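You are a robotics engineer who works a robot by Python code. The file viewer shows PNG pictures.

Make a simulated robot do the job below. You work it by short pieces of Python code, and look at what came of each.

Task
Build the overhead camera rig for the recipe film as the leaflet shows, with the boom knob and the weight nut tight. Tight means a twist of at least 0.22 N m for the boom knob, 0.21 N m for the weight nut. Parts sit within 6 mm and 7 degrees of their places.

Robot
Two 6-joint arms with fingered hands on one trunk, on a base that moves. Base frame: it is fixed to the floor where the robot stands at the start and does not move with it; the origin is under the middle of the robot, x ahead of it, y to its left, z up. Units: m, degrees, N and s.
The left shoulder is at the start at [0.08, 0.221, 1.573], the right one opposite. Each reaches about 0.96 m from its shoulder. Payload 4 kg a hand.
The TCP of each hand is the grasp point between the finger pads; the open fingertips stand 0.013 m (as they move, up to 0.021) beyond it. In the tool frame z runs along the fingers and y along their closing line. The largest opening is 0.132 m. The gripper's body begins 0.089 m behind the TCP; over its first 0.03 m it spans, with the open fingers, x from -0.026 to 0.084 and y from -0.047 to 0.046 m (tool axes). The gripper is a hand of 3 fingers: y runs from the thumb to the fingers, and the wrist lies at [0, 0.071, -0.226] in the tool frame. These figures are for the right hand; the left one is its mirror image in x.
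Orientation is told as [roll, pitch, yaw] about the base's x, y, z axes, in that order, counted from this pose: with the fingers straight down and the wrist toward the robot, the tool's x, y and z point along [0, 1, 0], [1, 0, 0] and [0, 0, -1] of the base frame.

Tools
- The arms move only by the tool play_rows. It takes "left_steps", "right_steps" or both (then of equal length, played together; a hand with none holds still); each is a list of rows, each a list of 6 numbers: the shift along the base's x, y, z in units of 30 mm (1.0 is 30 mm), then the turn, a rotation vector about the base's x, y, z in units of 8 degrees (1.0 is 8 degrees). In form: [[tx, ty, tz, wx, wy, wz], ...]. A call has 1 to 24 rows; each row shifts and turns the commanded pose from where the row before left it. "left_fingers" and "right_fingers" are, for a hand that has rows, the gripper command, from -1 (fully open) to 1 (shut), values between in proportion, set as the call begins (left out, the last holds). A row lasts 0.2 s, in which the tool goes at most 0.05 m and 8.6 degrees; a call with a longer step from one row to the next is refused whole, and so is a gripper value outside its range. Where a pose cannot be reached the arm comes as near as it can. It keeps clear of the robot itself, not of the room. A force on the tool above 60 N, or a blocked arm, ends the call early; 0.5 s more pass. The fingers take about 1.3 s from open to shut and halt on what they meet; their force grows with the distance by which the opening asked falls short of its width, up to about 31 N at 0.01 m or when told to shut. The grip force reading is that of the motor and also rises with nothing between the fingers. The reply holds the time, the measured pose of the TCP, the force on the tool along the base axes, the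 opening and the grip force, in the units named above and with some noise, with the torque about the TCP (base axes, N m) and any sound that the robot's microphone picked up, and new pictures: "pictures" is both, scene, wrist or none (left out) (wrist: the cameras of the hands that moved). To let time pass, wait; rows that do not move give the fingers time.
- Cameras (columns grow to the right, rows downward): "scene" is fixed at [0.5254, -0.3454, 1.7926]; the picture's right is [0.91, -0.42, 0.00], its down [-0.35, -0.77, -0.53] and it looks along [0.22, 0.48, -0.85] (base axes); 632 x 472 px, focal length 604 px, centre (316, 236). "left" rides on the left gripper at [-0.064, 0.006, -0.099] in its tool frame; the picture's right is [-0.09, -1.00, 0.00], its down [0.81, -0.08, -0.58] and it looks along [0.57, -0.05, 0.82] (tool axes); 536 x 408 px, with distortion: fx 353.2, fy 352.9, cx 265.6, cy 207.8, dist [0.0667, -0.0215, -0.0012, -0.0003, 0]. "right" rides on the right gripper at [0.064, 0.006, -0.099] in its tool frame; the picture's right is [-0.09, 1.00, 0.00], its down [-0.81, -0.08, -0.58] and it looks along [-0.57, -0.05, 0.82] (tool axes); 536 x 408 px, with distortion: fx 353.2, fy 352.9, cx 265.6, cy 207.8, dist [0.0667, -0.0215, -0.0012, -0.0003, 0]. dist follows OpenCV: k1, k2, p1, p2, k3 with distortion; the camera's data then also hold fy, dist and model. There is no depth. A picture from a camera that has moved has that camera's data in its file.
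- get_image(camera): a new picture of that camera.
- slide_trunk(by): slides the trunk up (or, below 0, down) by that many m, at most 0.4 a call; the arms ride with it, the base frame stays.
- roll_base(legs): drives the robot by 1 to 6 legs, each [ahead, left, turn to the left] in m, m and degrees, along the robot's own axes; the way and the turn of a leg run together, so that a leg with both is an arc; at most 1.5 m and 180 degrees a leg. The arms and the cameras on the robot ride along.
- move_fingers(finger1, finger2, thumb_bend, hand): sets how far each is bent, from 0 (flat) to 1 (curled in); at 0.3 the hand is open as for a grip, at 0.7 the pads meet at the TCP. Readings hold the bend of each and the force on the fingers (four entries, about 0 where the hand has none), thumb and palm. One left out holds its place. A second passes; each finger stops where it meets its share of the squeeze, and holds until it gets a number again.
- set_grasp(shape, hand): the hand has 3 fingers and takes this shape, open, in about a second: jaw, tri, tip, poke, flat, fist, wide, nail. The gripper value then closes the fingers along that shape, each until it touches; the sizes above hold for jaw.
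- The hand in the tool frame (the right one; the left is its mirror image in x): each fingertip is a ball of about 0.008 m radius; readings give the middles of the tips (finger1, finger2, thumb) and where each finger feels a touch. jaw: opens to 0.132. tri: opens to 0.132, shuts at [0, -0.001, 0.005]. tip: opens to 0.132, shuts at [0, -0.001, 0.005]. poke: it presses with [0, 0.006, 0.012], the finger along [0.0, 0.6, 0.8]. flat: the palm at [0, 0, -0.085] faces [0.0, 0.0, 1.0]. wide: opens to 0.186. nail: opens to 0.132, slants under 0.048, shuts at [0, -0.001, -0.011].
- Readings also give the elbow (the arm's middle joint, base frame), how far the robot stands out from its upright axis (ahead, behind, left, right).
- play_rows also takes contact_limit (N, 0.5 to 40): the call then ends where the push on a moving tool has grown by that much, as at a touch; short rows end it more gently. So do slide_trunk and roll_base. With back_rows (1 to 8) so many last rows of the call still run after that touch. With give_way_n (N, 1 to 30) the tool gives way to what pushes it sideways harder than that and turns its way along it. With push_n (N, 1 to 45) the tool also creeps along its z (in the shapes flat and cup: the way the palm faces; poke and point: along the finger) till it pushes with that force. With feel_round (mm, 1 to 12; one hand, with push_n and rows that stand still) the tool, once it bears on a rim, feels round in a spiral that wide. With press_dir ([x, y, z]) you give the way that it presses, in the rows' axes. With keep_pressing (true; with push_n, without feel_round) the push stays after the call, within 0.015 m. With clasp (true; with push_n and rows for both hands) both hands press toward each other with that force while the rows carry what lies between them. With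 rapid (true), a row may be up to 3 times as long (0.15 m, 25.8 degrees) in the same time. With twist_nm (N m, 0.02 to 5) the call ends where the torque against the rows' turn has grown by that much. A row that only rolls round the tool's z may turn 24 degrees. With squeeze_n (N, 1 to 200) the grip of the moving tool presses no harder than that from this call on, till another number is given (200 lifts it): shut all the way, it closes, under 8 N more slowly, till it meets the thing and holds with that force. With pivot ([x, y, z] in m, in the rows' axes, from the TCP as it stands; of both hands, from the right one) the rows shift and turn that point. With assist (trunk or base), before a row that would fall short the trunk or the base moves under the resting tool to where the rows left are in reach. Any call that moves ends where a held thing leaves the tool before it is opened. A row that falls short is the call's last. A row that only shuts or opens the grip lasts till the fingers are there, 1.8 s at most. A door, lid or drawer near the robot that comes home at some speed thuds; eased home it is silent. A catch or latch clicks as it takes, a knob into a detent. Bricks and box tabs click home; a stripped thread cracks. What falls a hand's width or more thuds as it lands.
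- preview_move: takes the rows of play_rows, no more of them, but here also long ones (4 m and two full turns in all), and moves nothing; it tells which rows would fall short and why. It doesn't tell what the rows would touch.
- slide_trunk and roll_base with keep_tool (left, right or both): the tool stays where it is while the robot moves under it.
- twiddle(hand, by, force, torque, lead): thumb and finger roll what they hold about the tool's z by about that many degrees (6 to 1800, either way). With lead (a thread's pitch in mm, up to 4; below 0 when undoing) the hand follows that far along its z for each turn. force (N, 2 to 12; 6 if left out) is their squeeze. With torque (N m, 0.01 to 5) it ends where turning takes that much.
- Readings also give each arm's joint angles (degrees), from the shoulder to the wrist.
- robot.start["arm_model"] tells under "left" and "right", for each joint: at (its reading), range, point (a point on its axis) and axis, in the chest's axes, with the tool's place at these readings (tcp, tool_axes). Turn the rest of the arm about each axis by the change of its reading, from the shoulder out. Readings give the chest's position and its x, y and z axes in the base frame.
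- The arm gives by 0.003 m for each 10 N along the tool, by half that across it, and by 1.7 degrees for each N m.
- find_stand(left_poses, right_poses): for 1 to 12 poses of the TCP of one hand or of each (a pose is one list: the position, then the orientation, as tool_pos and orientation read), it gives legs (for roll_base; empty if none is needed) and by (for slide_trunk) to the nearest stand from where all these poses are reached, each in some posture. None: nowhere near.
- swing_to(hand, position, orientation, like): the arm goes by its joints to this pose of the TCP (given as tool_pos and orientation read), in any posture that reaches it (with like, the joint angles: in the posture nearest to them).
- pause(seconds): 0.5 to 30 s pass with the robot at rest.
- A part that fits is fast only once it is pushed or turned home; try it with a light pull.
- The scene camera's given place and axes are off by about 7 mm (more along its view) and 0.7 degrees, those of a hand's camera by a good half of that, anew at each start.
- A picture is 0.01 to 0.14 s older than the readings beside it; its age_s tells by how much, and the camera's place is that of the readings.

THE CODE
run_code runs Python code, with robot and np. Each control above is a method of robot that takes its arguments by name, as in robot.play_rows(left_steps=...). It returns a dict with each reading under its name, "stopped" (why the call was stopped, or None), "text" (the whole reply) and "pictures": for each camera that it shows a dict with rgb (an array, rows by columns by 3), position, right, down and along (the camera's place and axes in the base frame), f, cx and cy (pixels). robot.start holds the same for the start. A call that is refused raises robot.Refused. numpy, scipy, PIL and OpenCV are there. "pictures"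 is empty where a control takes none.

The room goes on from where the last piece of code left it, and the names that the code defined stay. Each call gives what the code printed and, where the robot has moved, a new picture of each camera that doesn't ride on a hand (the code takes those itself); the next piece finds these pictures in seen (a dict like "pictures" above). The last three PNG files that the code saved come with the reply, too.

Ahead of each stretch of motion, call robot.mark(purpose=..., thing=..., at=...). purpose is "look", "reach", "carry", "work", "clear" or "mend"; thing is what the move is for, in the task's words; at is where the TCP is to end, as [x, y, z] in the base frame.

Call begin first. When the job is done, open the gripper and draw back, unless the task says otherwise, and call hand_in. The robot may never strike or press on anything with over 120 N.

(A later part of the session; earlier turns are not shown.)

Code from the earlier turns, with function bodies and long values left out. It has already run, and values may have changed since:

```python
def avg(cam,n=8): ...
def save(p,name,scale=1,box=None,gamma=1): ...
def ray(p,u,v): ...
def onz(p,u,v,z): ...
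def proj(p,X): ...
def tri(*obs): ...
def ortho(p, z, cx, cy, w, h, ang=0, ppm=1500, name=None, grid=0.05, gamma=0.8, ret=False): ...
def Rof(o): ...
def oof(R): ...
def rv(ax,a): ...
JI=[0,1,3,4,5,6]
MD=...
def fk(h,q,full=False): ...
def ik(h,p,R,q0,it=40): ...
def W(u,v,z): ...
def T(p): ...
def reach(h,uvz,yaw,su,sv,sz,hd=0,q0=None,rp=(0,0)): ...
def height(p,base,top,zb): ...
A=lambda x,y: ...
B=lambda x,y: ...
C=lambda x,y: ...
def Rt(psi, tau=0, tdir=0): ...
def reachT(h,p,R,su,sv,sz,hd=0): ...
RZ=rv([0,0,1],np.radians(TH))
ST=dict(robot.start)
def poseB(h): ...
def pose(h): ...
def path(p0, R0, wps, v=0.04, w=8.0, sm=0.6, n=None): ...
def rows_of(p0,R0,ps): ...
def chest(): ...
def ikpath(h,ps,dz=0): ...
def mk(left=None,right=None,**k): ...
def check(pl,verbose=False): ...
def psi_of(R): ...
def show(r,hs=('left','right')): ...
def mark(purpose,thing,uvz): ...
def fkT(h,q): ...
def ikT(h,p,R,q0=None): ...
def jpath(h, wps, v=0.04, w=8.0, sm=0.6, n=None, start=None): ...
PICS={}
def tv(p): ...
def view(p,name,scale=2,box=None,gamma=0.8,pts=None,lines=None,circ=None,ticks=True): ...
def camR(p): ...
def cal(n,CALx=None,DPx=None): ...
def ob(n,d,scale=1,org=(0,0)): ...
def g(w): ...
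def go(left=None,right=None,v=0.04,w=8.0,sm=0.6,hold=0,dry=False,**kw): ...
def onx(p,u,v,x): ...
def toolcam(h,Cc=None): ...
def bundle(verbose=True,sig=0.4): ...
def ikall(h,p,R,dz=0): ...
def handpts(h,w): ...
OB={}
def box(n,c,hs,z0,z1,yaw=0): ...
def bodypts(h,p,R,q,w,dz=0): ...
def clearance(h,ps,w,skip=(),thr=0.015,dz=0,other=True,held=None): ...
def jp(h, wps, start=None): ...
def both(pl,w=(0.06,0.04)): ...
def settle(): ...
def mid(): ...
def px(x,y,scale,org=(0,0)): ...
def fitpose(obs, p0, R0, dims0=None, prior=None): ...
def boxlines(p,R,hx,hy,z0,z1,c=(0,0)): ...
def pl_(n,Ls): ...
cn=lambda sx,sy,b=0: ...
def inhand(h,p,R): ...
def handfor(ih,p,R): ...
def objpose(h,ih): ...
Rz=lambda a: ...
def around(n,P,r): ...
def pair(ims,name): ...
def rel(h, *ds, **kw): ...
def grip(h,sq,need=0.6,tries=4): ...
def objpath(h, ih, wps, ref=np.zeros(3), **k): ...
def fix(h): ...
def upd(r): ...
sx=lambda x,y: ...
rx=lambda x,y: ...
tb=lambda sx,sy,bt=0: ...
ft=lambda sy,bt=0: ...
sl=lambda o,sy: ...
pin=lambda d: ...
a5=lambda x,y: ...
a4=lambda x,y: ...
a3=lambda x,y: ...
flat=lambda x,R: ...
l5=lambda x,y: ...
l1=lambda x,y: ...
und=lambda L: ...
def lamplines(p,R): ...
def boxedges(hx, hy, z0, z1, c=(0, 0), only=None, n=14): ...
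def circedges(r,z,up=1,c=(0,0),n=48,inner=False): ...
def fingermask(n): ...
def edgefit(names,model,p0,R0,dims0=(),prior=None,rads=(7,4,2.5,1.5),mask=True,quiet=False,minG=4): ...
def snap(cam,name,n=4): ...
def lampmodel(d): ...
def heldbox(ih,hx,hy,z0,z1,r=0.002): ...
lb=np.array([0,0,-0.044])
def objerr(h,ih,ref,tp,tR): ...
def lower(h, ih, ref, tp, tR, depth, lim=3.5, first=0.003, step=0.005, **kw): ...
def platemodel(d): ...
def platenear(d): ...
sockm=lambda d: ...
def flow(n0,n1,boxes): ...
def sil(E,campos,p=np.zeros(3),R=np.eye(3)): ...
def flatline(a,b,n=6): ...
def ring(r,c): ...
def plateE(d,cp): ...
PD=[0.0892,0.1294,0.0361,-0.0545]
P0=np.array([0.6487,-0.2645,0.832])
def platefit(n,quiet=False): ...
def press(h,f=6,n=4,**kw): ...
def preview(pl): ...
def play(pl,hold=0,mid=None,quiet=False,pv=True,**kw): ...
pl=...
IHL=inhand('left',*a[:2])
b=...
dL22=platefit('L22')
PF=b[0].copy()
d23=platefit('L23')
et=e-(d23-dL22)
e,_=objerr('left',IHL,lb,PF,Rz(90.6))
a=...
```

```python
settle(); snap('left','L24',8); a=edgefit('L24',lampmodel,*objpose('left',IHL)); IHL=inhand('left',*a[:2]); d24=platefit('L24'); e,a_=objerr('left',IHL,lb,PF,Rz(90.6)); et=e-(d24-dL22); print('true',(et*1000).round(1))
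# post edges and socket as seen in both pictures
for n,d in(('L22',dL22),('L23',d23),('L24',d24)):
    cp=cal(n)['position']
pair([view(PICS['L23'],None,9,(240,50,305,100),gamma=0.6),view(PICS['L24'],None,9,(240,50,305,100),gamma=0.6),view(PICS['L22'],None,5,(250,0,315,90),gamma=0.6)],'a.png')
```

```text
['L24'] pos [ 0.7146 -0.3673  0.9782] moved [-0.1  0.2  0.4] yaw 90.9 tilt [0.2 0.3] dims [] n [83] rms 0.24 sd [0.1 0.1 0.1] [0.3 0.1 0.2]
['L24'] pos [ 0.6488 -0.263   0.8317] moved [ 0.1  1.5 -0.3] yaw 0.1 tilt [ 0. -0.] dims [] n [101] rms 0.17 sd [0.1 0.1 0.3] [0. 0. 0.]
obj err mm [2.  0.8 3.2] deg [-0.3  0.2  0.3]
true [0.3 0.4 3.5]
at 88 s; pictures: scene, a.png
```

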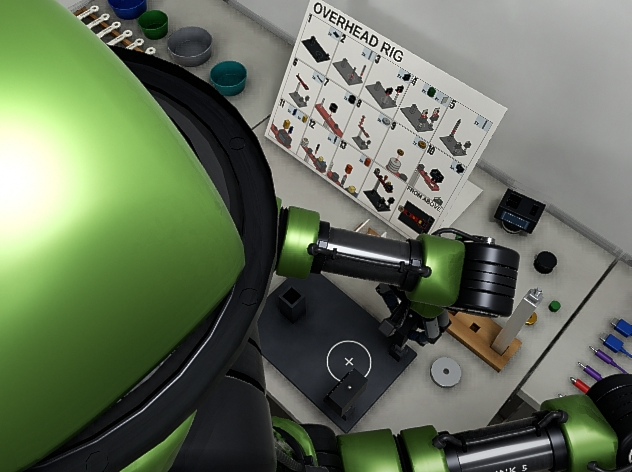

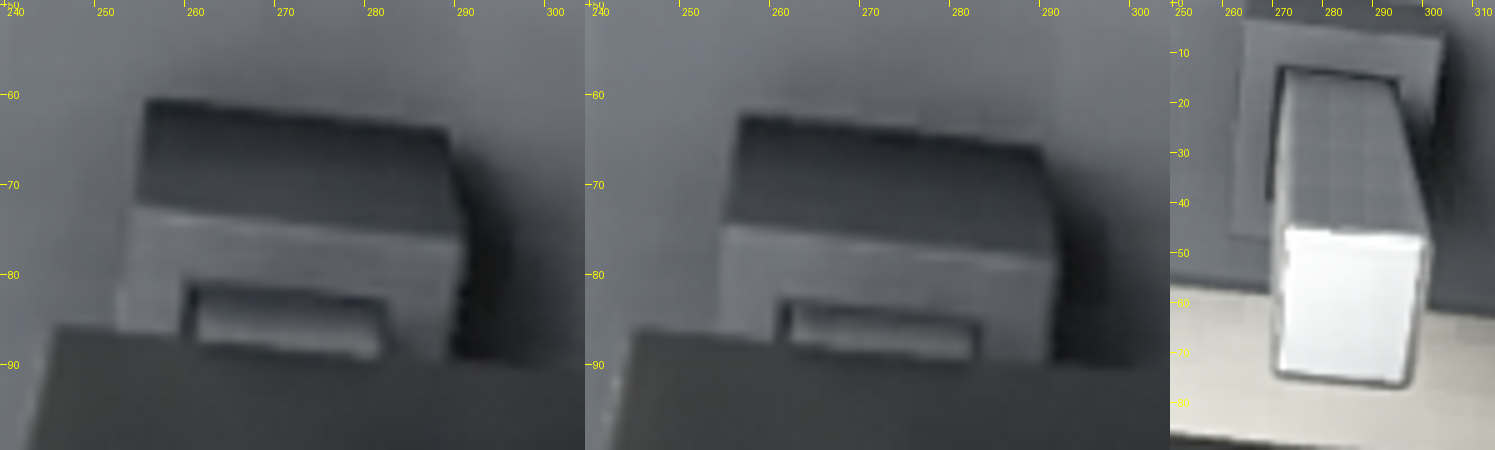

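```python
mark('mend','second lamp',(0.7147,-0.3688,0.945))
r=rel('left',(-0.0009,-0.0005,0),(0,0,-0.0012),(0,0,-0.0015),(0,0,-0.002),(0,0,-0.003),*[(0,0,-0.005)]*4,contact_limit=3.5); e,_=objerr('left',IHL,lb,PF,Rz(90.6))
if e[2]<-0.015:
    mark('work','second lamp',pose('left')[0]); r=press('left',6); objerr('left',IHL,lb,PF,Rz(90.6))
else: settle()
snap('left','L25',8); a=edgefit('L25',lampmodel,*objpose('left',IHL)); IHL=inhand('left',*a[:2]); d25=platefit('L25'); e,a_=objerr('left',IHL,lb,PF,Rz(90.6)); et=e-(d25-dL22); print('true',(et*1000).round(1))
```

```text
STOPPED: stopped in row 9 (left hand): the force on the tool changed by as much as was asked; the commanded pose now lies on the row's line, as far along as the tool got
t=90.7 left uvz [ 0.7138 -0.3686  0.9455] psi -89.3 z [ 0.011 -0.006 -1.   ] F [-1.1 -0.5  1.7] M [ 0.04  0.02 -0.02] w 0.0239 gf 18.2 ff [8.0, 9.6, 0.1, 0.1, 17.8, 0.1] q [ -54   42   31  -23 -105  -35]
  > left joints allow a turn about the tool's z of: [130.0, -20.0]
  > stopped in row 9 (left hand): the force on the tool changed by as much as was asked; the commanded pose now lies on the row's line, as far along as the tool got
  > left_touch: [[-0.0125, 0.0123, 0.0033], [0.0116, 0.0122, 0.0046], [0.0006, -0.0141, 0.0029]]
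obj err mm [  1.    0.3 -20.8] deg [-0.2  0.2  0.4]
t=91.6 left uvz [ 0.7142 -0.3704  0.9449] psi -89.4 z [ 0.01  -0.004 -1.   ] F [-1.2  1.1  4.8] M [0.02 0.03 0.01] w 0.024 gf 17.5 ff [8.1, 9.6, 0.1, 0.0, 18.2, 0.1] q [ -54   43   29  -23 -105  -35]
  > left joints allow a turn about the tool's z of: [130.0, -10.0]
  > left_touch: [[-0.0122, 0.0125, 0.0037], [0.0108, 0.0119, 0.004], [0.0002, -0.0138, 0.0026]]
[-0.5, 0.0, 3.28]
obj err mm [  1.3  -1.5 -21.4] deg [-0.1  0.2  0.4]
['L25'] pos [ 0.7141 -0.3696  0.954 ] moved [ 0.1 -0.   0.4] yaw 90.9 tilt [ 0.8 -0.3] dims [] n [82] rms 0.19 sd [0.1 0.1 0.1] [0.2 0.1 0.2]
['L25'] pos [ 0.6476 -0.2639  0.8314] moved [-1.1  0.6 -0.6] yaw 0.1 tilt [ 0. -0.] dims [] n [101] rms 0.23 sd [0.1 0.1 0.3] [0. 0. 0.]
obj err mm [  1.   -1.2 -21. ] deg [0.3 0.8 0.3]
true [  0.4  -0.6 -20.4]
at 92 s; pictures: scene
```

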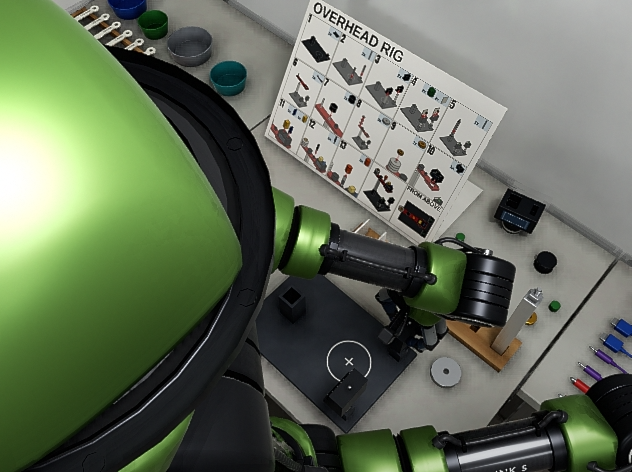

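```python
pair([view(PICS['R2'],None,8,(0,0,100,105),gamma=0.7),view(PICS['L2'],None,7,(20,0,145,60),gamma=0.8)],'a.png')
pair([view(PICS['R15'],None,8,(285,275,345,340),gamma=0.5),view(PICS['R14'],None,8,(275,195,335,260),gamma=0.5),view(PICS['R6'],None,8,(10,15,70,80),gamma=0.5),view(PICS['R10'],None,8,(45,95,105,160),gamma=0.5)],'b.png')
```

```text
at 92 s; pictures: a.png, b.png
```

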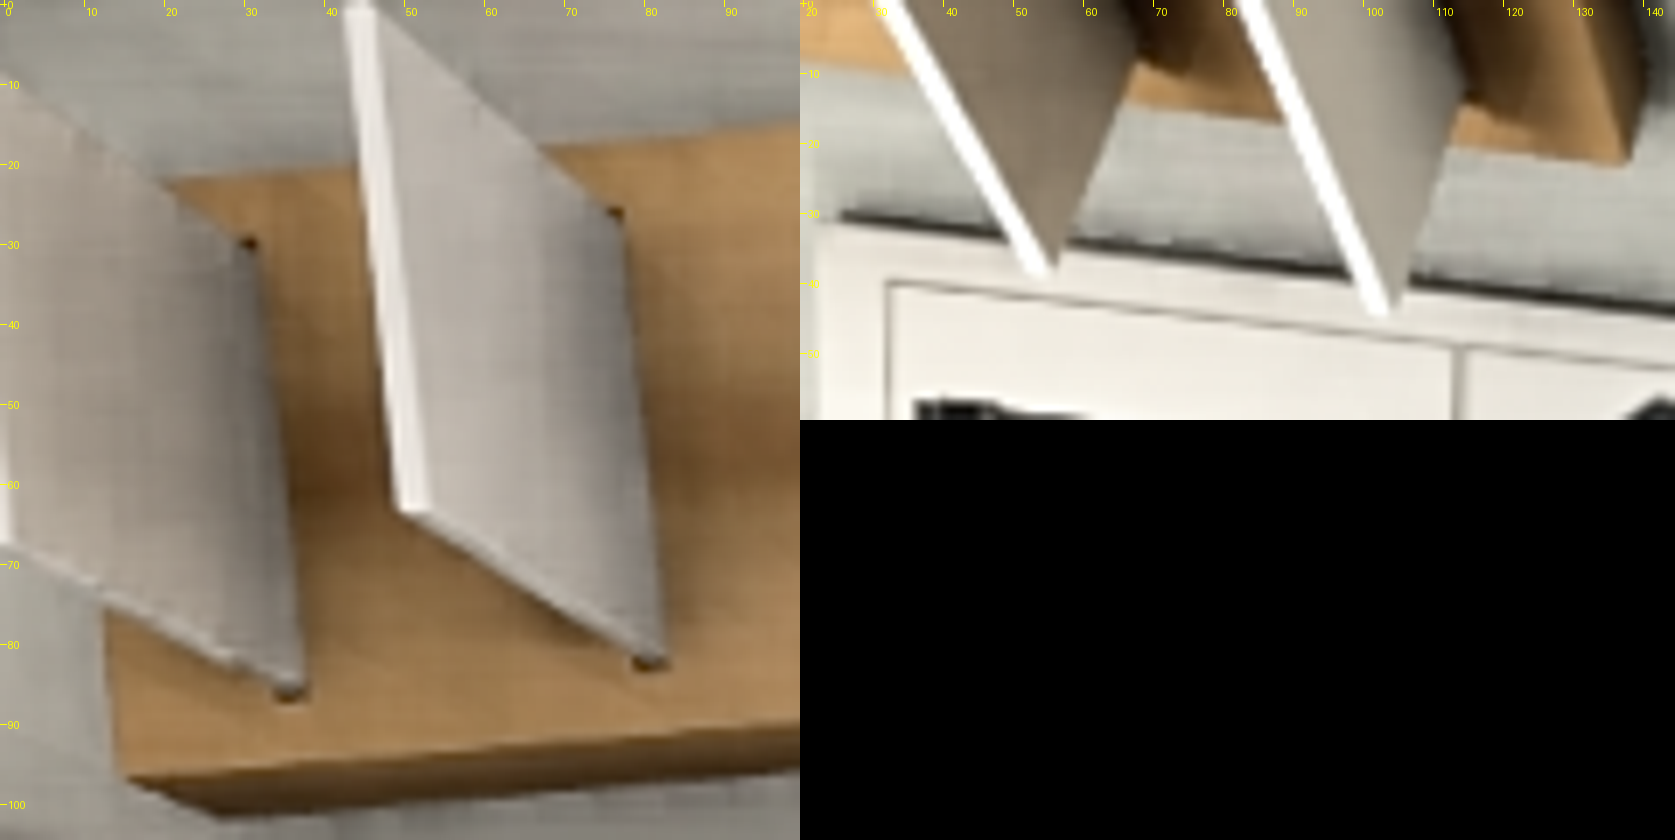

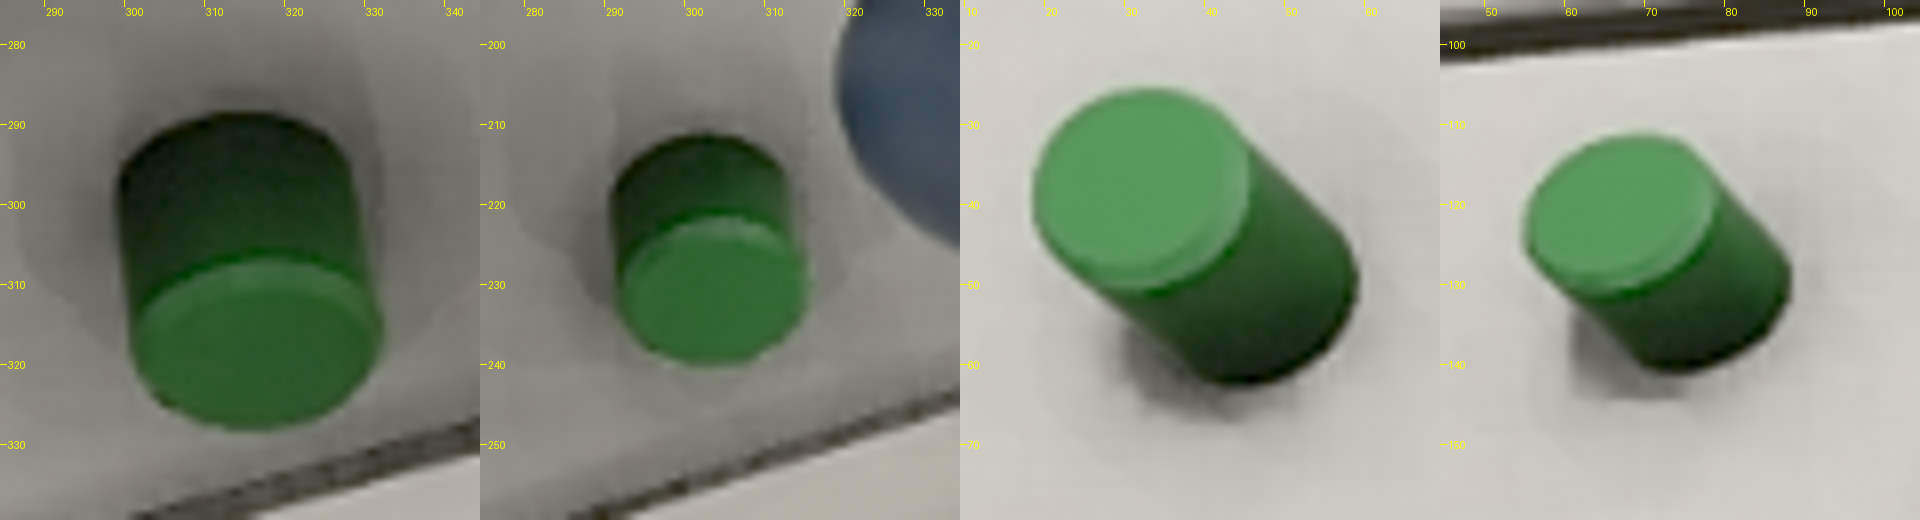

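```python
c=cal('R2')
print('d2 far top',tri((c,*px(360,10,8)),(cal('L2'),*px(1038-800,275,7,(20,0))),(cal('S1'),*px(280,313,5,(330,170)))))
print('d2 near top',tri((c,*px(414,511,8)),(cal('S1'),*px(194,408,5,(330,170))),(cal('L1'),*px(520,395,2.2))))
print('d2 near top',height(c,px(650,655,8),px(414,511,8),0.835)[1:],onz(c,*px(650,655,8),0.835),onz(c,*px(608,215,8),0.835),onz(c,*px(290,685,8),0.835))
print('d1 far top',tri((cal('L2'),*px(1378-800,315,7,(20,0))),(cal('S1'),*px(196,247,5,(330,170)))))
print('rack h',height(c,px(222,822,8),px(123,780,8),0.8225)[1:])
def cylE(r,h,cp,p,R=np.eye(3),ch=0.0):
    # cylinder with its top centre at the origin: outline only
    l=R.T@(cp-p); a=np.arctan2(l[1],l[0]); E=sil(circedges(r-ch*0.4,-ch*0.4)+circedges(r,-h,up=-1),cp,p,R); dxy=np.hypot(l[0],l[1])
    if dxy>r*1.5:
        for s in(1,-1):
            b=a+s*np.arccos(r/dxy); q=np.array([r*np.cos(b),r*np.sin(b),0]); e=flatline(q-[0,0,0.15*h],q-[0,0,0.9*h],6)[0]; nn=np.tile(l/np.linalg.norm(l),(6,1)); E.append((e[0],e[1],nn,nn))
    return E
def cylfit(n,p0,R0,r,h,prior,free=0.0002,ch=0.001,rads=(8,5,3,2,1.5),**k):
    cp=cal(n)['position']; p0=np.array(p0,float); E0=cylE(r,h,cp,p0,R0,ch)
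    def m(d): return [(e[0]*[d[0]/r,d[0]/r,d[1]/h],)+e[1:] for e in E0]
    return edgefit(n,m,p0,R0,[r,h],prior=lambda x,R:list(prior(x,R))+[(x[6]-r)/free,(x[7]-h)/free,x[5]/0.001],rads=rads,**k)
ontab=lambda x,R:flat(x,R)+[(x[2]-x[7]-0.8225)/0.0003]
for n,uv in(('R15',(316.5,318)),('R14',(303.5,231)),('R6',(31.5,37)),('R10',(66.5,121))):
    p0=onz(cal(n),*uv,0.835); cylfit(n,p0,np.eye(3),0.007,0.0125,ontab,free=0.003,mask=False)
```

```text
d2 far top (array([ 0.8616, -0.215 ,  0.8747]), [0.2, 0.5, 0.4])
d2 near top (array([ 0.8184, -0.2109,  0.859 ]), [5.0, 2.6, 3.1])
d2 near top (np.float64(0.8739), np.float64(0.3)) [ 0.815  -0.2149  0.835 ] [ 0.8625 -0.215   0.835 ] [ 0.8147 -0.1752  0.835 ]
d1 far top (array([ 0.8617, -0.1752,  0.8749]), [0.1, 0.1])
rack h (np.float64(0.8373), np.float64(0.1))
['R15'] pos [ 0.9737 -0.3116  0.8361] moved [-0.1 -0.2  1.1] yaw 0.0 tilt [ 0. -0.] dims [0.0081 0.0136] n [60] rms 0.13 sd [0.1 0.4 0.3] [0.1 0.1 0.1]
['R14'] pos [ 0.9741 -0.3103  0.8358] moved [-0.   0.5  0.8] yaw -0.0 tilt [0. 0.] dims [0.0082 0.0133] n [58] rms 0.18 sd [0.1 0.3 0.5] [0.1 0.1 0.1]
['R6'] pos [ 0.9711 -0.5095  0.8358] moved [-0.3  0.6  0.8] yaw -0.0 tilt [ 0. -0.] dims [0.0082 0.0133] n [60] rms 0.18 sd [0.3 0.3 0.4] [0.1 0.1 0.1]
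['R10'] pos [ 0.9711 -0.5091  0.8358] moved [-0.2 -0.   0.8] yaw -0.0 tilt [ 0. -0.] dims [0.0082 0.0133] n [58] rms 0.16 sd [0.3 0.3 0.4] [0.1 0.1 0.1]
at 92 s; pictures: none, as the robot has not moved
```

```python
ZT=0.8225
box('table',(0.84,0.2),(0.315,0.745),0.7,ZT); box('table2',(1.0,-1.0),(0.18,0.45),0.7,0.86)
for n,c in(('lampN',(0.583,-0.3698)),('lampF',(0.7143,-0.369))):
    box(n,c,(0.0275,0.0125),0.911,0.955); box(n+'f',(c[0],c[1]+0.017),(0.0275,0.0045),0.911,0.921); box('pin'+n[-1],(c[0],c[1]-0.002),(0.0025,0.0025),0.911,0.964)
box('d2',(0.8385,-0.215),(0.0235,0.0015),ZT,0.875); box('d1',(0.8385,-0.175),(0.0235,0.0015),ZT,0.875)
box('g1',(0.974,-0.311),(0.0082,0.0082),ZT,0.836); box('g2',(0.971,-0.5093),(0.0082,0.0082),ZT,0.836)
box('card',(0.8385,-0.257),(0.012,0.003),ZT,0.86); box('bat',(0.8385,-0.30),(0.015,0.01),ZT,0.864); box('mic',(0.839,-0.3445),(0.0065,0.0065),ZT,0.892)
a=np.array([0.907,0,0.823]); b=np.array([1.055,0,1.086]); d=(b-a)/np.linalg.norm(b-a)
OB['leaflet']=((a+b)/2+[0,-0.068,0],np.array([0.152,0.21,0.003]),np.array([d,[0,1,0],np.cross(d,[0,1,0])]).T)
mark('clear','second lamp',pose('left')[0]+[0,0,0.04])
r=upd(robot.play_rows(left_steps=[[0]*6],left_fingers=g(0.042))); show(r,['left'])
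p,R=pose('left'); parkL=np.array([0.70,0.09,1.05])
wl=[(p+[0,0,0.032],R,0.02),((0.72,-0.31,1.0),Rt(-90,14,-30)),((0.71,-0.1,1.03),Rt(-90,16,0),0.047),(parkL,Rt(-90,12,0),0.047)]
hD=np.array([0.8385,-0.175,0.915])
wr=[((0.72,-0.70,0.95),Rt(45,8,-35)),((0.72,-0.66,0.96),Rt(0,22,-25)),((0.715,-0.56,0.99),Rt(-45,25,0)),((0.71,-0.42,1.005),Rt(-75,14,0)),((0.735,-0.30,0.995),Rt(-88,6,0)),((0.82,-0.19,0.95),Rt(-90)),(hD,Rt(-90),0.025)]
pr=path(*pose('right'),wr,v=0.046); pL=path(*pose('left'),wl); print(len(pr),len(pL)); pL+=[pL[-1]]*(len(pr)-len(pL)); pl=dict(left=pL,right=pr)
clearance('left',pL,0.042,thr=0.02,other=False); clearance('right',pr,0.03,thr=0.03,other=False); both(pl,(0.042,0.03)); print(preview(pl))
```

```text
t=94.5 left uvz [ 0.713  -0.3705  0.9459] psi -89.4 z [ 0.011 -0.007 -1.   ] F [ 0.5 -0.   0.2] M [ 0.03 -0.03 -0.01] w 0.0431 gf 0.1 ff [0.0, 0.0, 0.0, 0.0, 0.0, 0.1] q [ -54   42   31  -23 -106  -35]
  > left joints allow a turn about the tool's z of: [130.0, -20.0]
31 14
left 31 rows; short: [2, 3, 4, 5, 6, 7] qmin [ -54  -11   33  -45 -115  -92] qmax [ -4  42 122 -23 -99 -36] | near: {'pF': (18, 0, 'finger'), 'lampF': (7, 0, 'finger'), 'lampFf': (19, 0, 'finger'), 'pinF': (10, 2, 'finger')}
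right 31 rows; short: [14, 15, 16, 17, 18, 19, 20] qmin [ -18   -8   61  -40 -115 -116] qmax [ 36  21 111  40 -71 103] | near: {'d2': (30, 30, 'finger'), 'lampF': (30, 24, 'finger'), 'pinF': (22, 23, 'finger')}
arm-arm mm 58 at 1
PREVIEW: left hand would fall short: row 2, 3, 4, 5, 6, 7, 8, 9 (row 2: joint 5 at its end (1 is at the shoulder); short by 0.03 m and 5.0 degrees; another posture of the arm reaches the last pose; with assist the robot looks for a place from which the rows are in reach)
right hand would fall short: row 8, 9, 10, 11, 12, 13, 14, 15 (row 8: joint 5 at its end (1 is at the shoulder); short by 0.034 m and 15.0 degrees; no clear 
False
at 95 s; pictures: scene
```

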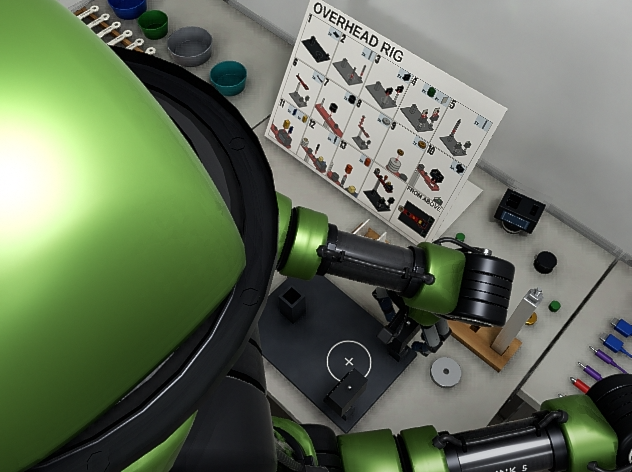

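```python
def relax(h,ps,lim=111):
    c,Rc=chest(); q=np.array(ST[h+'_joint angles'])[JI]; out=[]; m=MD[h]; rg=m['rg'].copy()
    m['rg']=rg.copy(); m['rg'][4]=[-170,170]
    try:
        for p,R in ps:
            pc=Rc.T@(RZ@p-c); Rr=Rc.T@RZ@R
            for it in range(12):
                q1,e=ik(h,pc,Rr,q)
                if q1[4]>=-lim-0.05 or e>1e-3: break
                ax=fk(h,q1,True)[3][4]; Rr=rv(ax,np.radians(min(8,(-lim-q1[4])*1.2)))@Rr
            q=q1; out.append((p,RZ.T@Rc@Rr))
    finally: m['rg']=rg
    return out
def route(h,wps,lim=111,**k):
    d=path(*pose(h),wps,v=k.get('v',0.04),w=8,sm=0,n=None); 
    dense=path(*pose(h),wps,v=k.get('v',0.04),w=8,sm=0,n=2*len(d)); rl=relax(h,dense,lim); rl[-1]=dense[-1]
    P=[pose(h)[0]]+[p for p,R in dense]
    # keep each waypoint's own pace
    sp=[max(np.linalg.norm(P[i+1]-P[i])*2,0.012) for i in range(len(dense))]
    return path(*pose(h),[(p,R,min(s*1.05,0.048)) for (p,R),s in zip(rl,sp)],w=8.2,sm=k.get('sm',0.6),n=k.get('n'))
pr=route('right',wr,v=0.046); pL=route('left',wl); print(len(pr),len(pL)); pL+=[pL[-1]]*(len(pr)-len(pL)); pl=dict(left=pL,right=pr)
clearance('left',pL,0.042,thr=0.02,other=False); clearance('right',pr,0.03,thr=0.03,other=False); both(pl,(0.042,0.03)); print(preview(pl))
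print([round(float(np.degrees(np.arccos(-R[2,2])))) for p,R in pr],[round(float(np.degrees(np.arccos(-R[2,2])))) for p,R in pL[:16]])
```

```text
31 14
left 31 rows; short: [] qmin [ -54  -11   34  -45 -112  -92] qmax [ -4  41 122 -23 -99 -36] | near: {'pF': (18, 0, 'finger'), 'lampF': (7, 0, 'finger'), 'lampFf': (19, 0, 'finger'), 'pinF': (12, 2, 'finger')}
right 31 rows; short: [] qmin [ -18   -9   61  -40 -111 -116] qmax [ 36  21 112  40 -71 103] | near: {'d2': (30, 30, 'finger'), 'lampF': (28, 24, 'finger'), 'pinF': (25, 23, 'finger')}
arm-arm mm 60 at 1
True
[5, 6, 6, 7, 7, 8, 10, 12, 14, 17, 19, 22, 24, 27, 29, 31, 32, 32, 31, 28, 23, 18, 14, 10, 7, 5, 3, 1, 0, 0, 0] [1, 4, 10, 15, 19, 20, 20, 20, 18, 16, 14, 13, 12, 12, 12, 12]
at 95 s; pictures: scene
```

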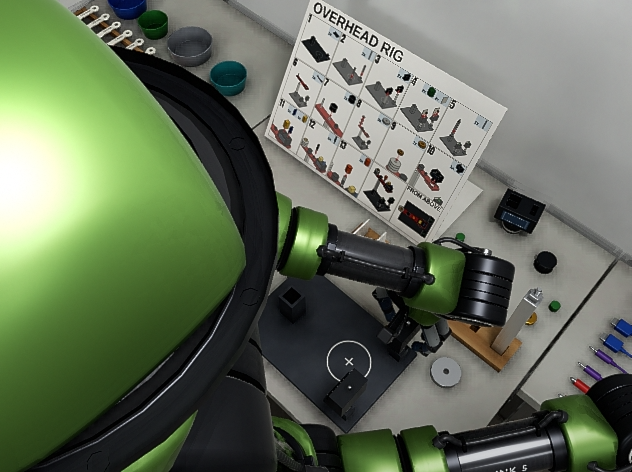

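```python
mark('reach','first diffuser',(0.8385,-0.175,0.875))
r=play(pl,hold=1,pv=False,right_fingers=g(0.016)); settle(); print(pose('right')[0]-hD)
snap('right','R26',8); snap('scene','S26',8)
difm=lambda d:boxedges(d[0],d[1],-0.036,0,only=('top','side'))
a=edgefit('R26',difm,np.array([0.8385,-0.175,0.8747]),Rz(0.1),[0.0235,0.0015],prior=lambda x,R:[(x[2]-0.8747)/0.0005,R[0,2]/0.01,R[1,2]/0.03,(x[7]-0.0015)/0.0003],rads=(6,4,2.5,1.5))
view(PICS['R26'],'a.png',2.2,lines=pl_('R26',boxlines(a[0],a[1],a[2][0],a[2][1],-0.038,0)),gamma=0.7)
view(PICS['S26'],'b.png',7,(310,300,430,435),gamma=0.55)
```

```text
t=103.0 left uvz [0.7016 0.0911 1.0494] psi -90.1 z [ 0.209  0.001 -0.978] F [-0.3 -0.4  0.7] M [-0.01  0.01 -0.03] w 0.0431 gf 0.1 ff [0.0, 0.0, 0.1, 0.0, 0.0, 0.1] q [  -5  -12  122  -42 -100  -92]
t=103.0 right uvz [ 0.8391 -0.1755  0.9172] psi -90.2 z [-0.004  0.001 -1.   ] F [-0.4  0.5 -0.9] M [0.01 0.01 0.01] w 0.0157 gf 0.1 ff [0.0, 0.0, 0.1, 0.0, 0.1, 0.0] q [-17  20  63  40 -73  99]
  > left joints allow a turn about the tool's z of: [70.0, -20.0]
  > right joints allow a turn about the tool's z of: [60.0, -80.0]
[ 0.0007 -0.0006  0.0022]
['R26'] pos [ 0.8365 -0.1742  0.8747] moved [-2.   0.8 -0. ] yaw 2.8 tilt [-0.1  2.2] dims [0.0244 0.0003] n [96] rms 0.49 sd [0.2 0.1 0.5] [0.3 0.6 0.2]
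at 103 s; pictures: scene, a.png, b.png
```

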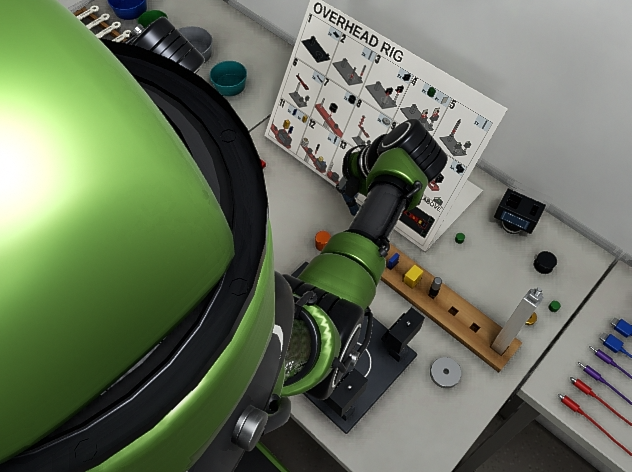

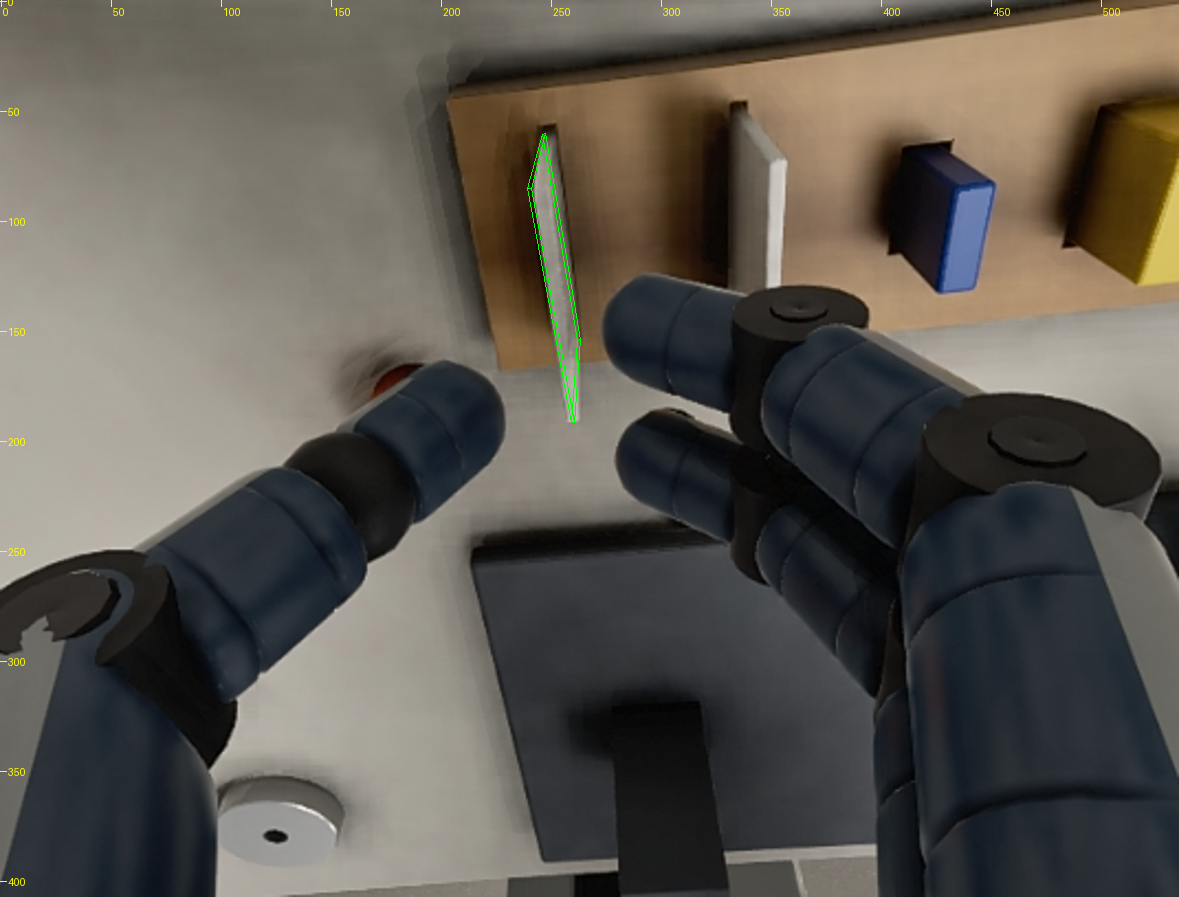

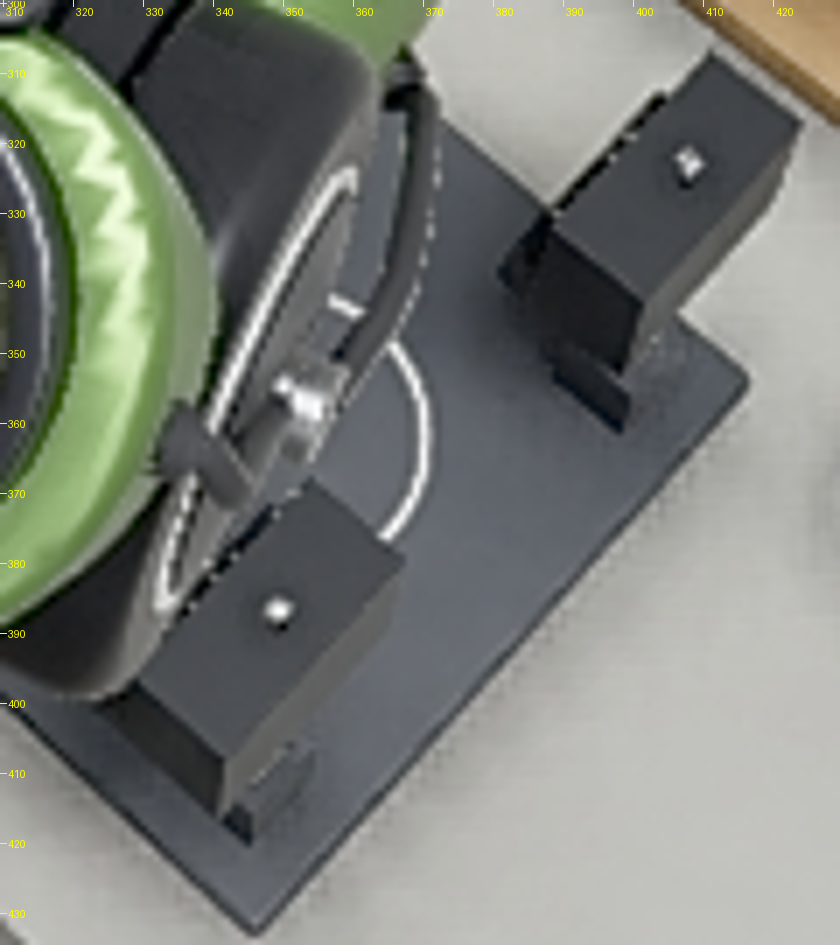

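```python
pair([view(PICS['R26'],None,6,(225,45,280,200),gamma=0.7),view(PICS['R26'],None,6,(320,35,465,145),gamma=0.7)],'a.png')
c=cal('R26'); print(onz(c,*px(535,187,2.2),0.8747),onz(c,*px(574,421,2.2),0.8747),onz(c,*px(779,160,2.2),0.8747),height(c,px(740,112,2.2),px(779,160,2.2),0.8365)[1:]); d26=platefit('R26')
```

```text
[ 0.8611 -0.174   0.8747] [ 0.8125 -0.1757  0.8747] [ 0.8612 -0.216   0.8747] (np.float64(0.8745), np.float64(0.2))
['R26'] pos [ 0.6462 -0.264   0.8323] moved [-2.5  0.5  0.3] yaw 0.1 tilt [ 0. -0.] dims [] n [82] rms 0.12 sd [0.9 0.1 0.5] [0. 0. 0.]
at 103 s; pictures: a.png
```

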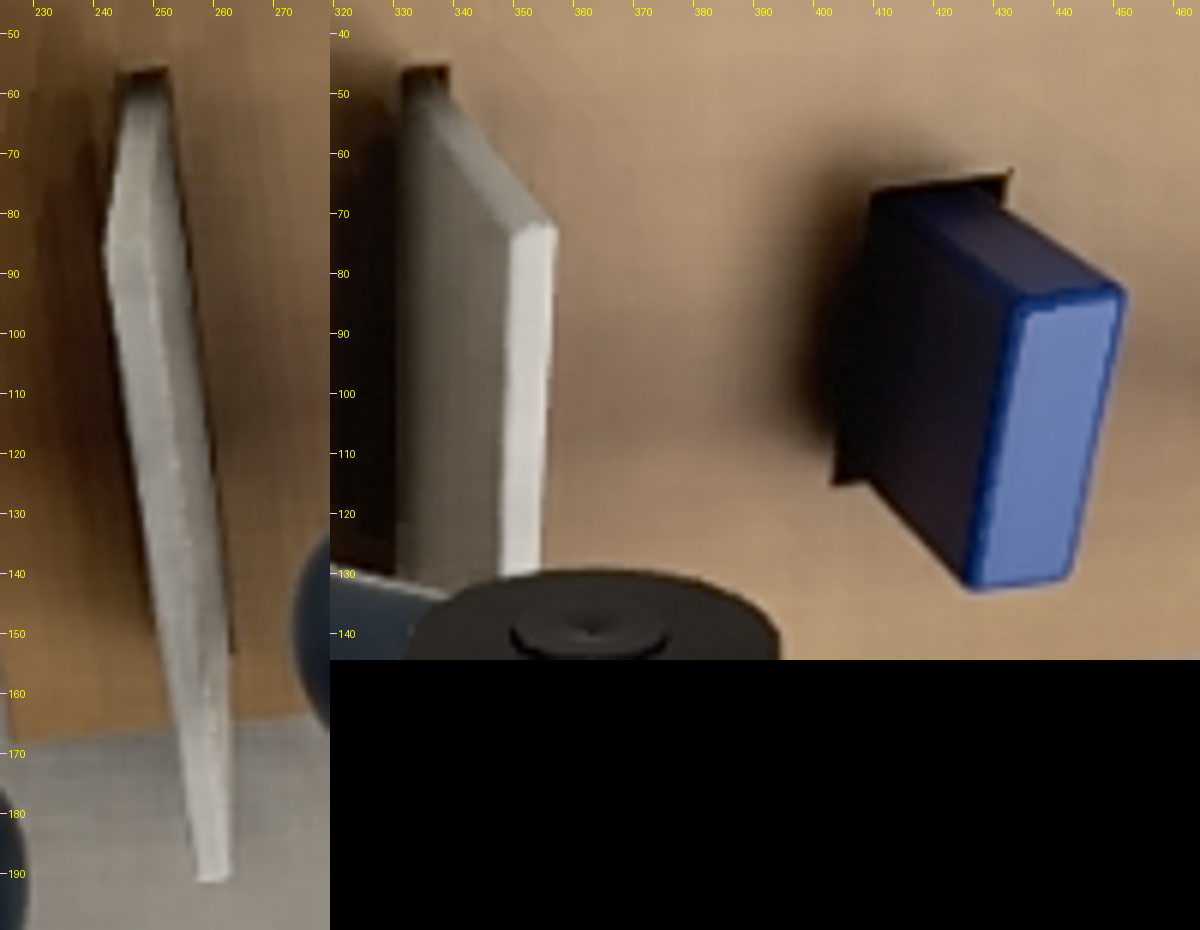

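```python
A_=onz(c,245.3,84.5,0.8747);B_=onz(c,260,191,0.8747); gD=(A_+B_)/2; print(gD,np.linalg.norm(A_-B_),np.degrees(np.arctan2(*(A_-B_)[[1,0]])))
r=go(right=[(gD+[0,0.0005,-0.001],Rt(-90))],v=0.015,sm=0.5,hold=1); settle(); print(pose('right')[0]-gD)
snap('right','R27',4); c=cal('R27'); Ls=boxlines(gD,Rz(0.3),0.024,0.0014,-0.038,0)+boxlines(gD+[0,-0.04,0],Rz(0.3),0.024,0.0014,-0.038,0)
view(PICS['R27'],'a.png',2.5,(130,30,480,300),lines=pl_('R27',Ls),gamma=0.7)
```

```text
[ 0.8367 -0.1753  0.8747] 0.04851494374404874 0.5469176663923146
t=104.9 right uvz [ 0.8355 -0.1735  0.8707] psi -89.7 z [ 0.001 -0.001 -1.   ] F [ 0.2 -0.4  0.3] M [-0.01  0.01  0.03] w 0.0157 gf 0.0 ff [0.0, 0.0, 0.0, 0.0, 0.0, 0.0] q [-18  22  52  42 -66  93]
  > right joints allow a turn about the tool's z of: [60.0, -40.0]
[-0.0012  0.0015 -0.0039]
at 105 s; pictures: scene, a.png
```

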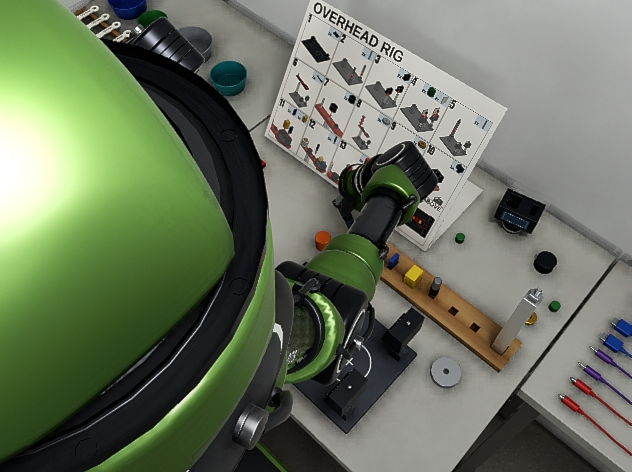

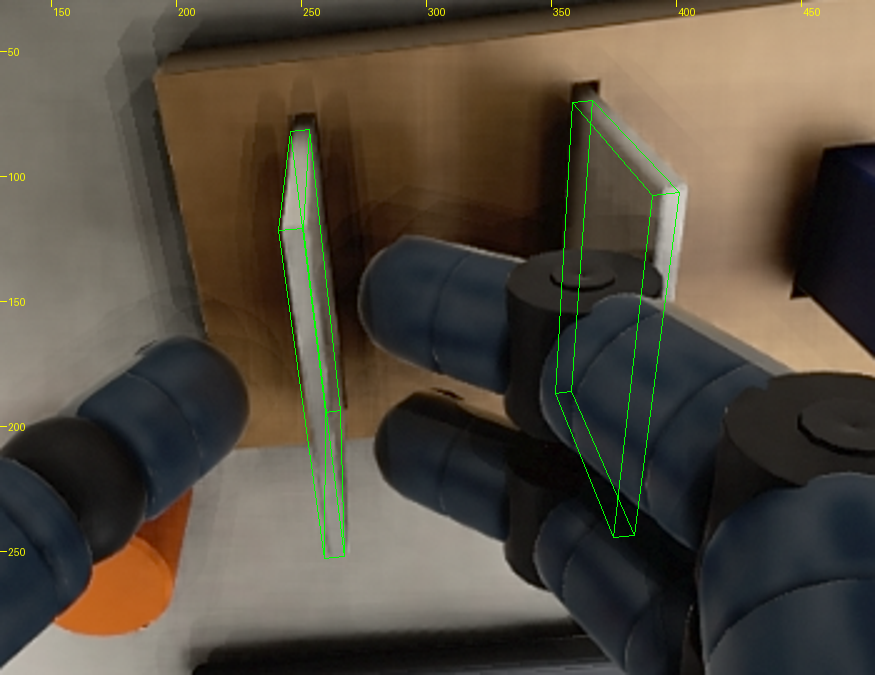

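```python
r=rel('right',(0.001,-0.001,0.0033),(0,0,0)); 
ok=grip('right',12); print(pose('right')[0]-gD)
snap('right','R28',4); view(PICS['R28'],'a.png',3,(150,50,400,290),lines=pl_('R28',Ls[:6]),gamma=0.7)
```

```text
t=106.1 right uvz [ 0.8369 -0.1736  0.8719] psi -89.7 z [ 0.003 -0.002 -1.   ] F [-0.  -0.3 -0.8] M [ 0.01  0.01 -0.03] w 0.0157 gf 0.1 ff [0.0, 0.1, 0.1, 0.0, 0.0, 0.0] q [-17  22  52  42 -67  93]
  > right joints allow a turn about the tool's z of: [60.0, -40.0]
t=107.3 right uvz [ 0.8366 -0.1734  0.8719] psi -89.7 z [ 0.003 -0.002 -1.   ] F [ 0.1 -0.5  0.3] M [-0.02  0.02  0.05] w 0.0006 gf 12.3 ff [5.5, 6.2, 0.0, 0.0, 11.0, 0.1] q [-17  22  52  42 -67  93]
  > right joints allow a turn about the tool's z of: [60.0, -40.0]
  > right_touch: [[0.0111, 0.0005, 0.0053], [-0.0115, 0.0008, 0.0055], [-0.0003, -0.0022, 0.0035]]
[[0.012, 0.0066, 0.0051], [-0.0114, 0.0071, 0.0051], [-0.0002, -0.0076, 0.0025]]
[-0.0001  0.0018 -0.0028]
at 107 s; pictures: scene, a.png
```

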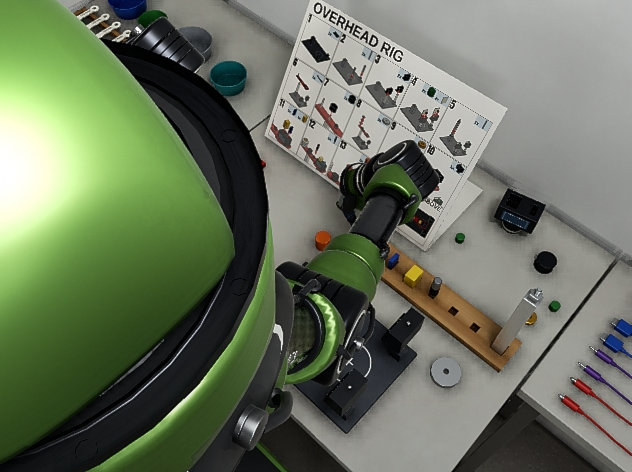

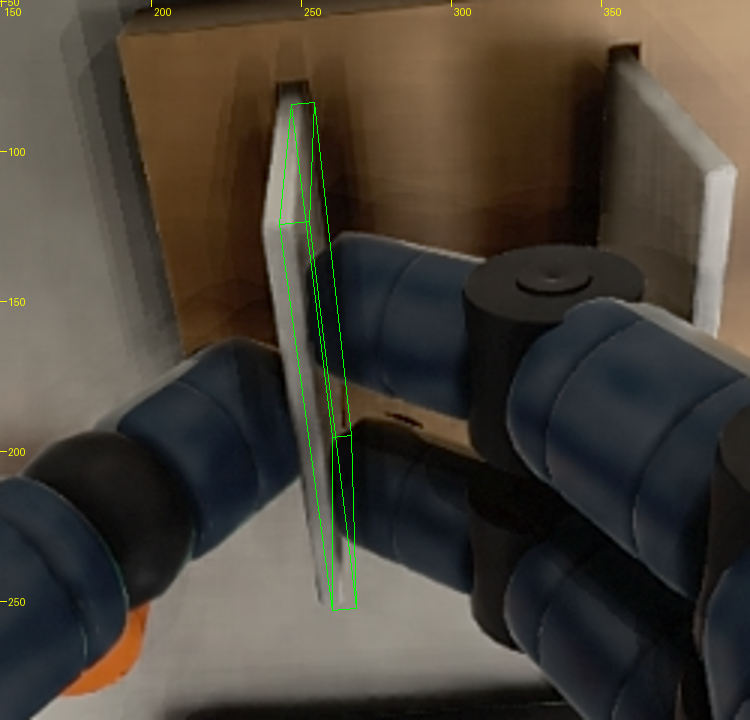

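```python
mark('carry','first diffuser',(0.7143,-0.3525,0.966)); OB.pop('d1')
p,R=pose('right'); tgt=np.array([0.7143,-0.3525+0.022,0.985])
pl=mk(right=[(p+[0,0,0.05],R,0.022),((0.79,-0.23,0.975),R),(tgt,Rt(-90))]); clearance('right',pl['right'],0.003,thr=0.02,held=np.array([[x,0,z,0.003] for x in(-0.024,0,0.024) for z in(0.02,0.05)]))
r=play(pl,hold=1); settle()
snap('right','R29',8); snap('scene','S29',16); P=pose('right')[0]
view(PICS['R29'],'a.png',4,(170,0,400,280),gamma=0.6); bS=around('S29',P-[0,0.01,0.03],40); print(bS); view(PICS['S29'],'b.png',9,bS,gamma=0.6)
```

```text
right 10 rows; short: [] qmin [-18  -4  53  39 -99  94] qmax [  1  22 105  41 -67 103] | near: {'table': (4, 0, 'held'), 'rack': (-9, 0, 'held'), 'd2': (7, 0, 'finger'), 'lampFf': (19, 9, 'held')}
t=109.9 right uvz [ 0.7146 -0.3278  0.985 ] psi -90.2 z [ 0.003 -0.001 -1.   ] F [ 0.9 -0.5 -0.1] M [-0.01 -0.04 -0.03] w 0.0004 gf 12.7 ff [5.7, 6.0, 0.0, 0.1, 11.7, 0.0] q [  1  -4 106  40 -99  97]
  > right joints allow a turn about the tool's z of: [70.0, -20.0]
  > right_touch: [[0.012, 0.002, 0.0048], [-0.0109, 0.001, 0.0047], [-0.0002, -0.0024, 0.0039]]
(350, 271, 430, 351)
at 110 s; pictures: scene, a.png, b.png
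```

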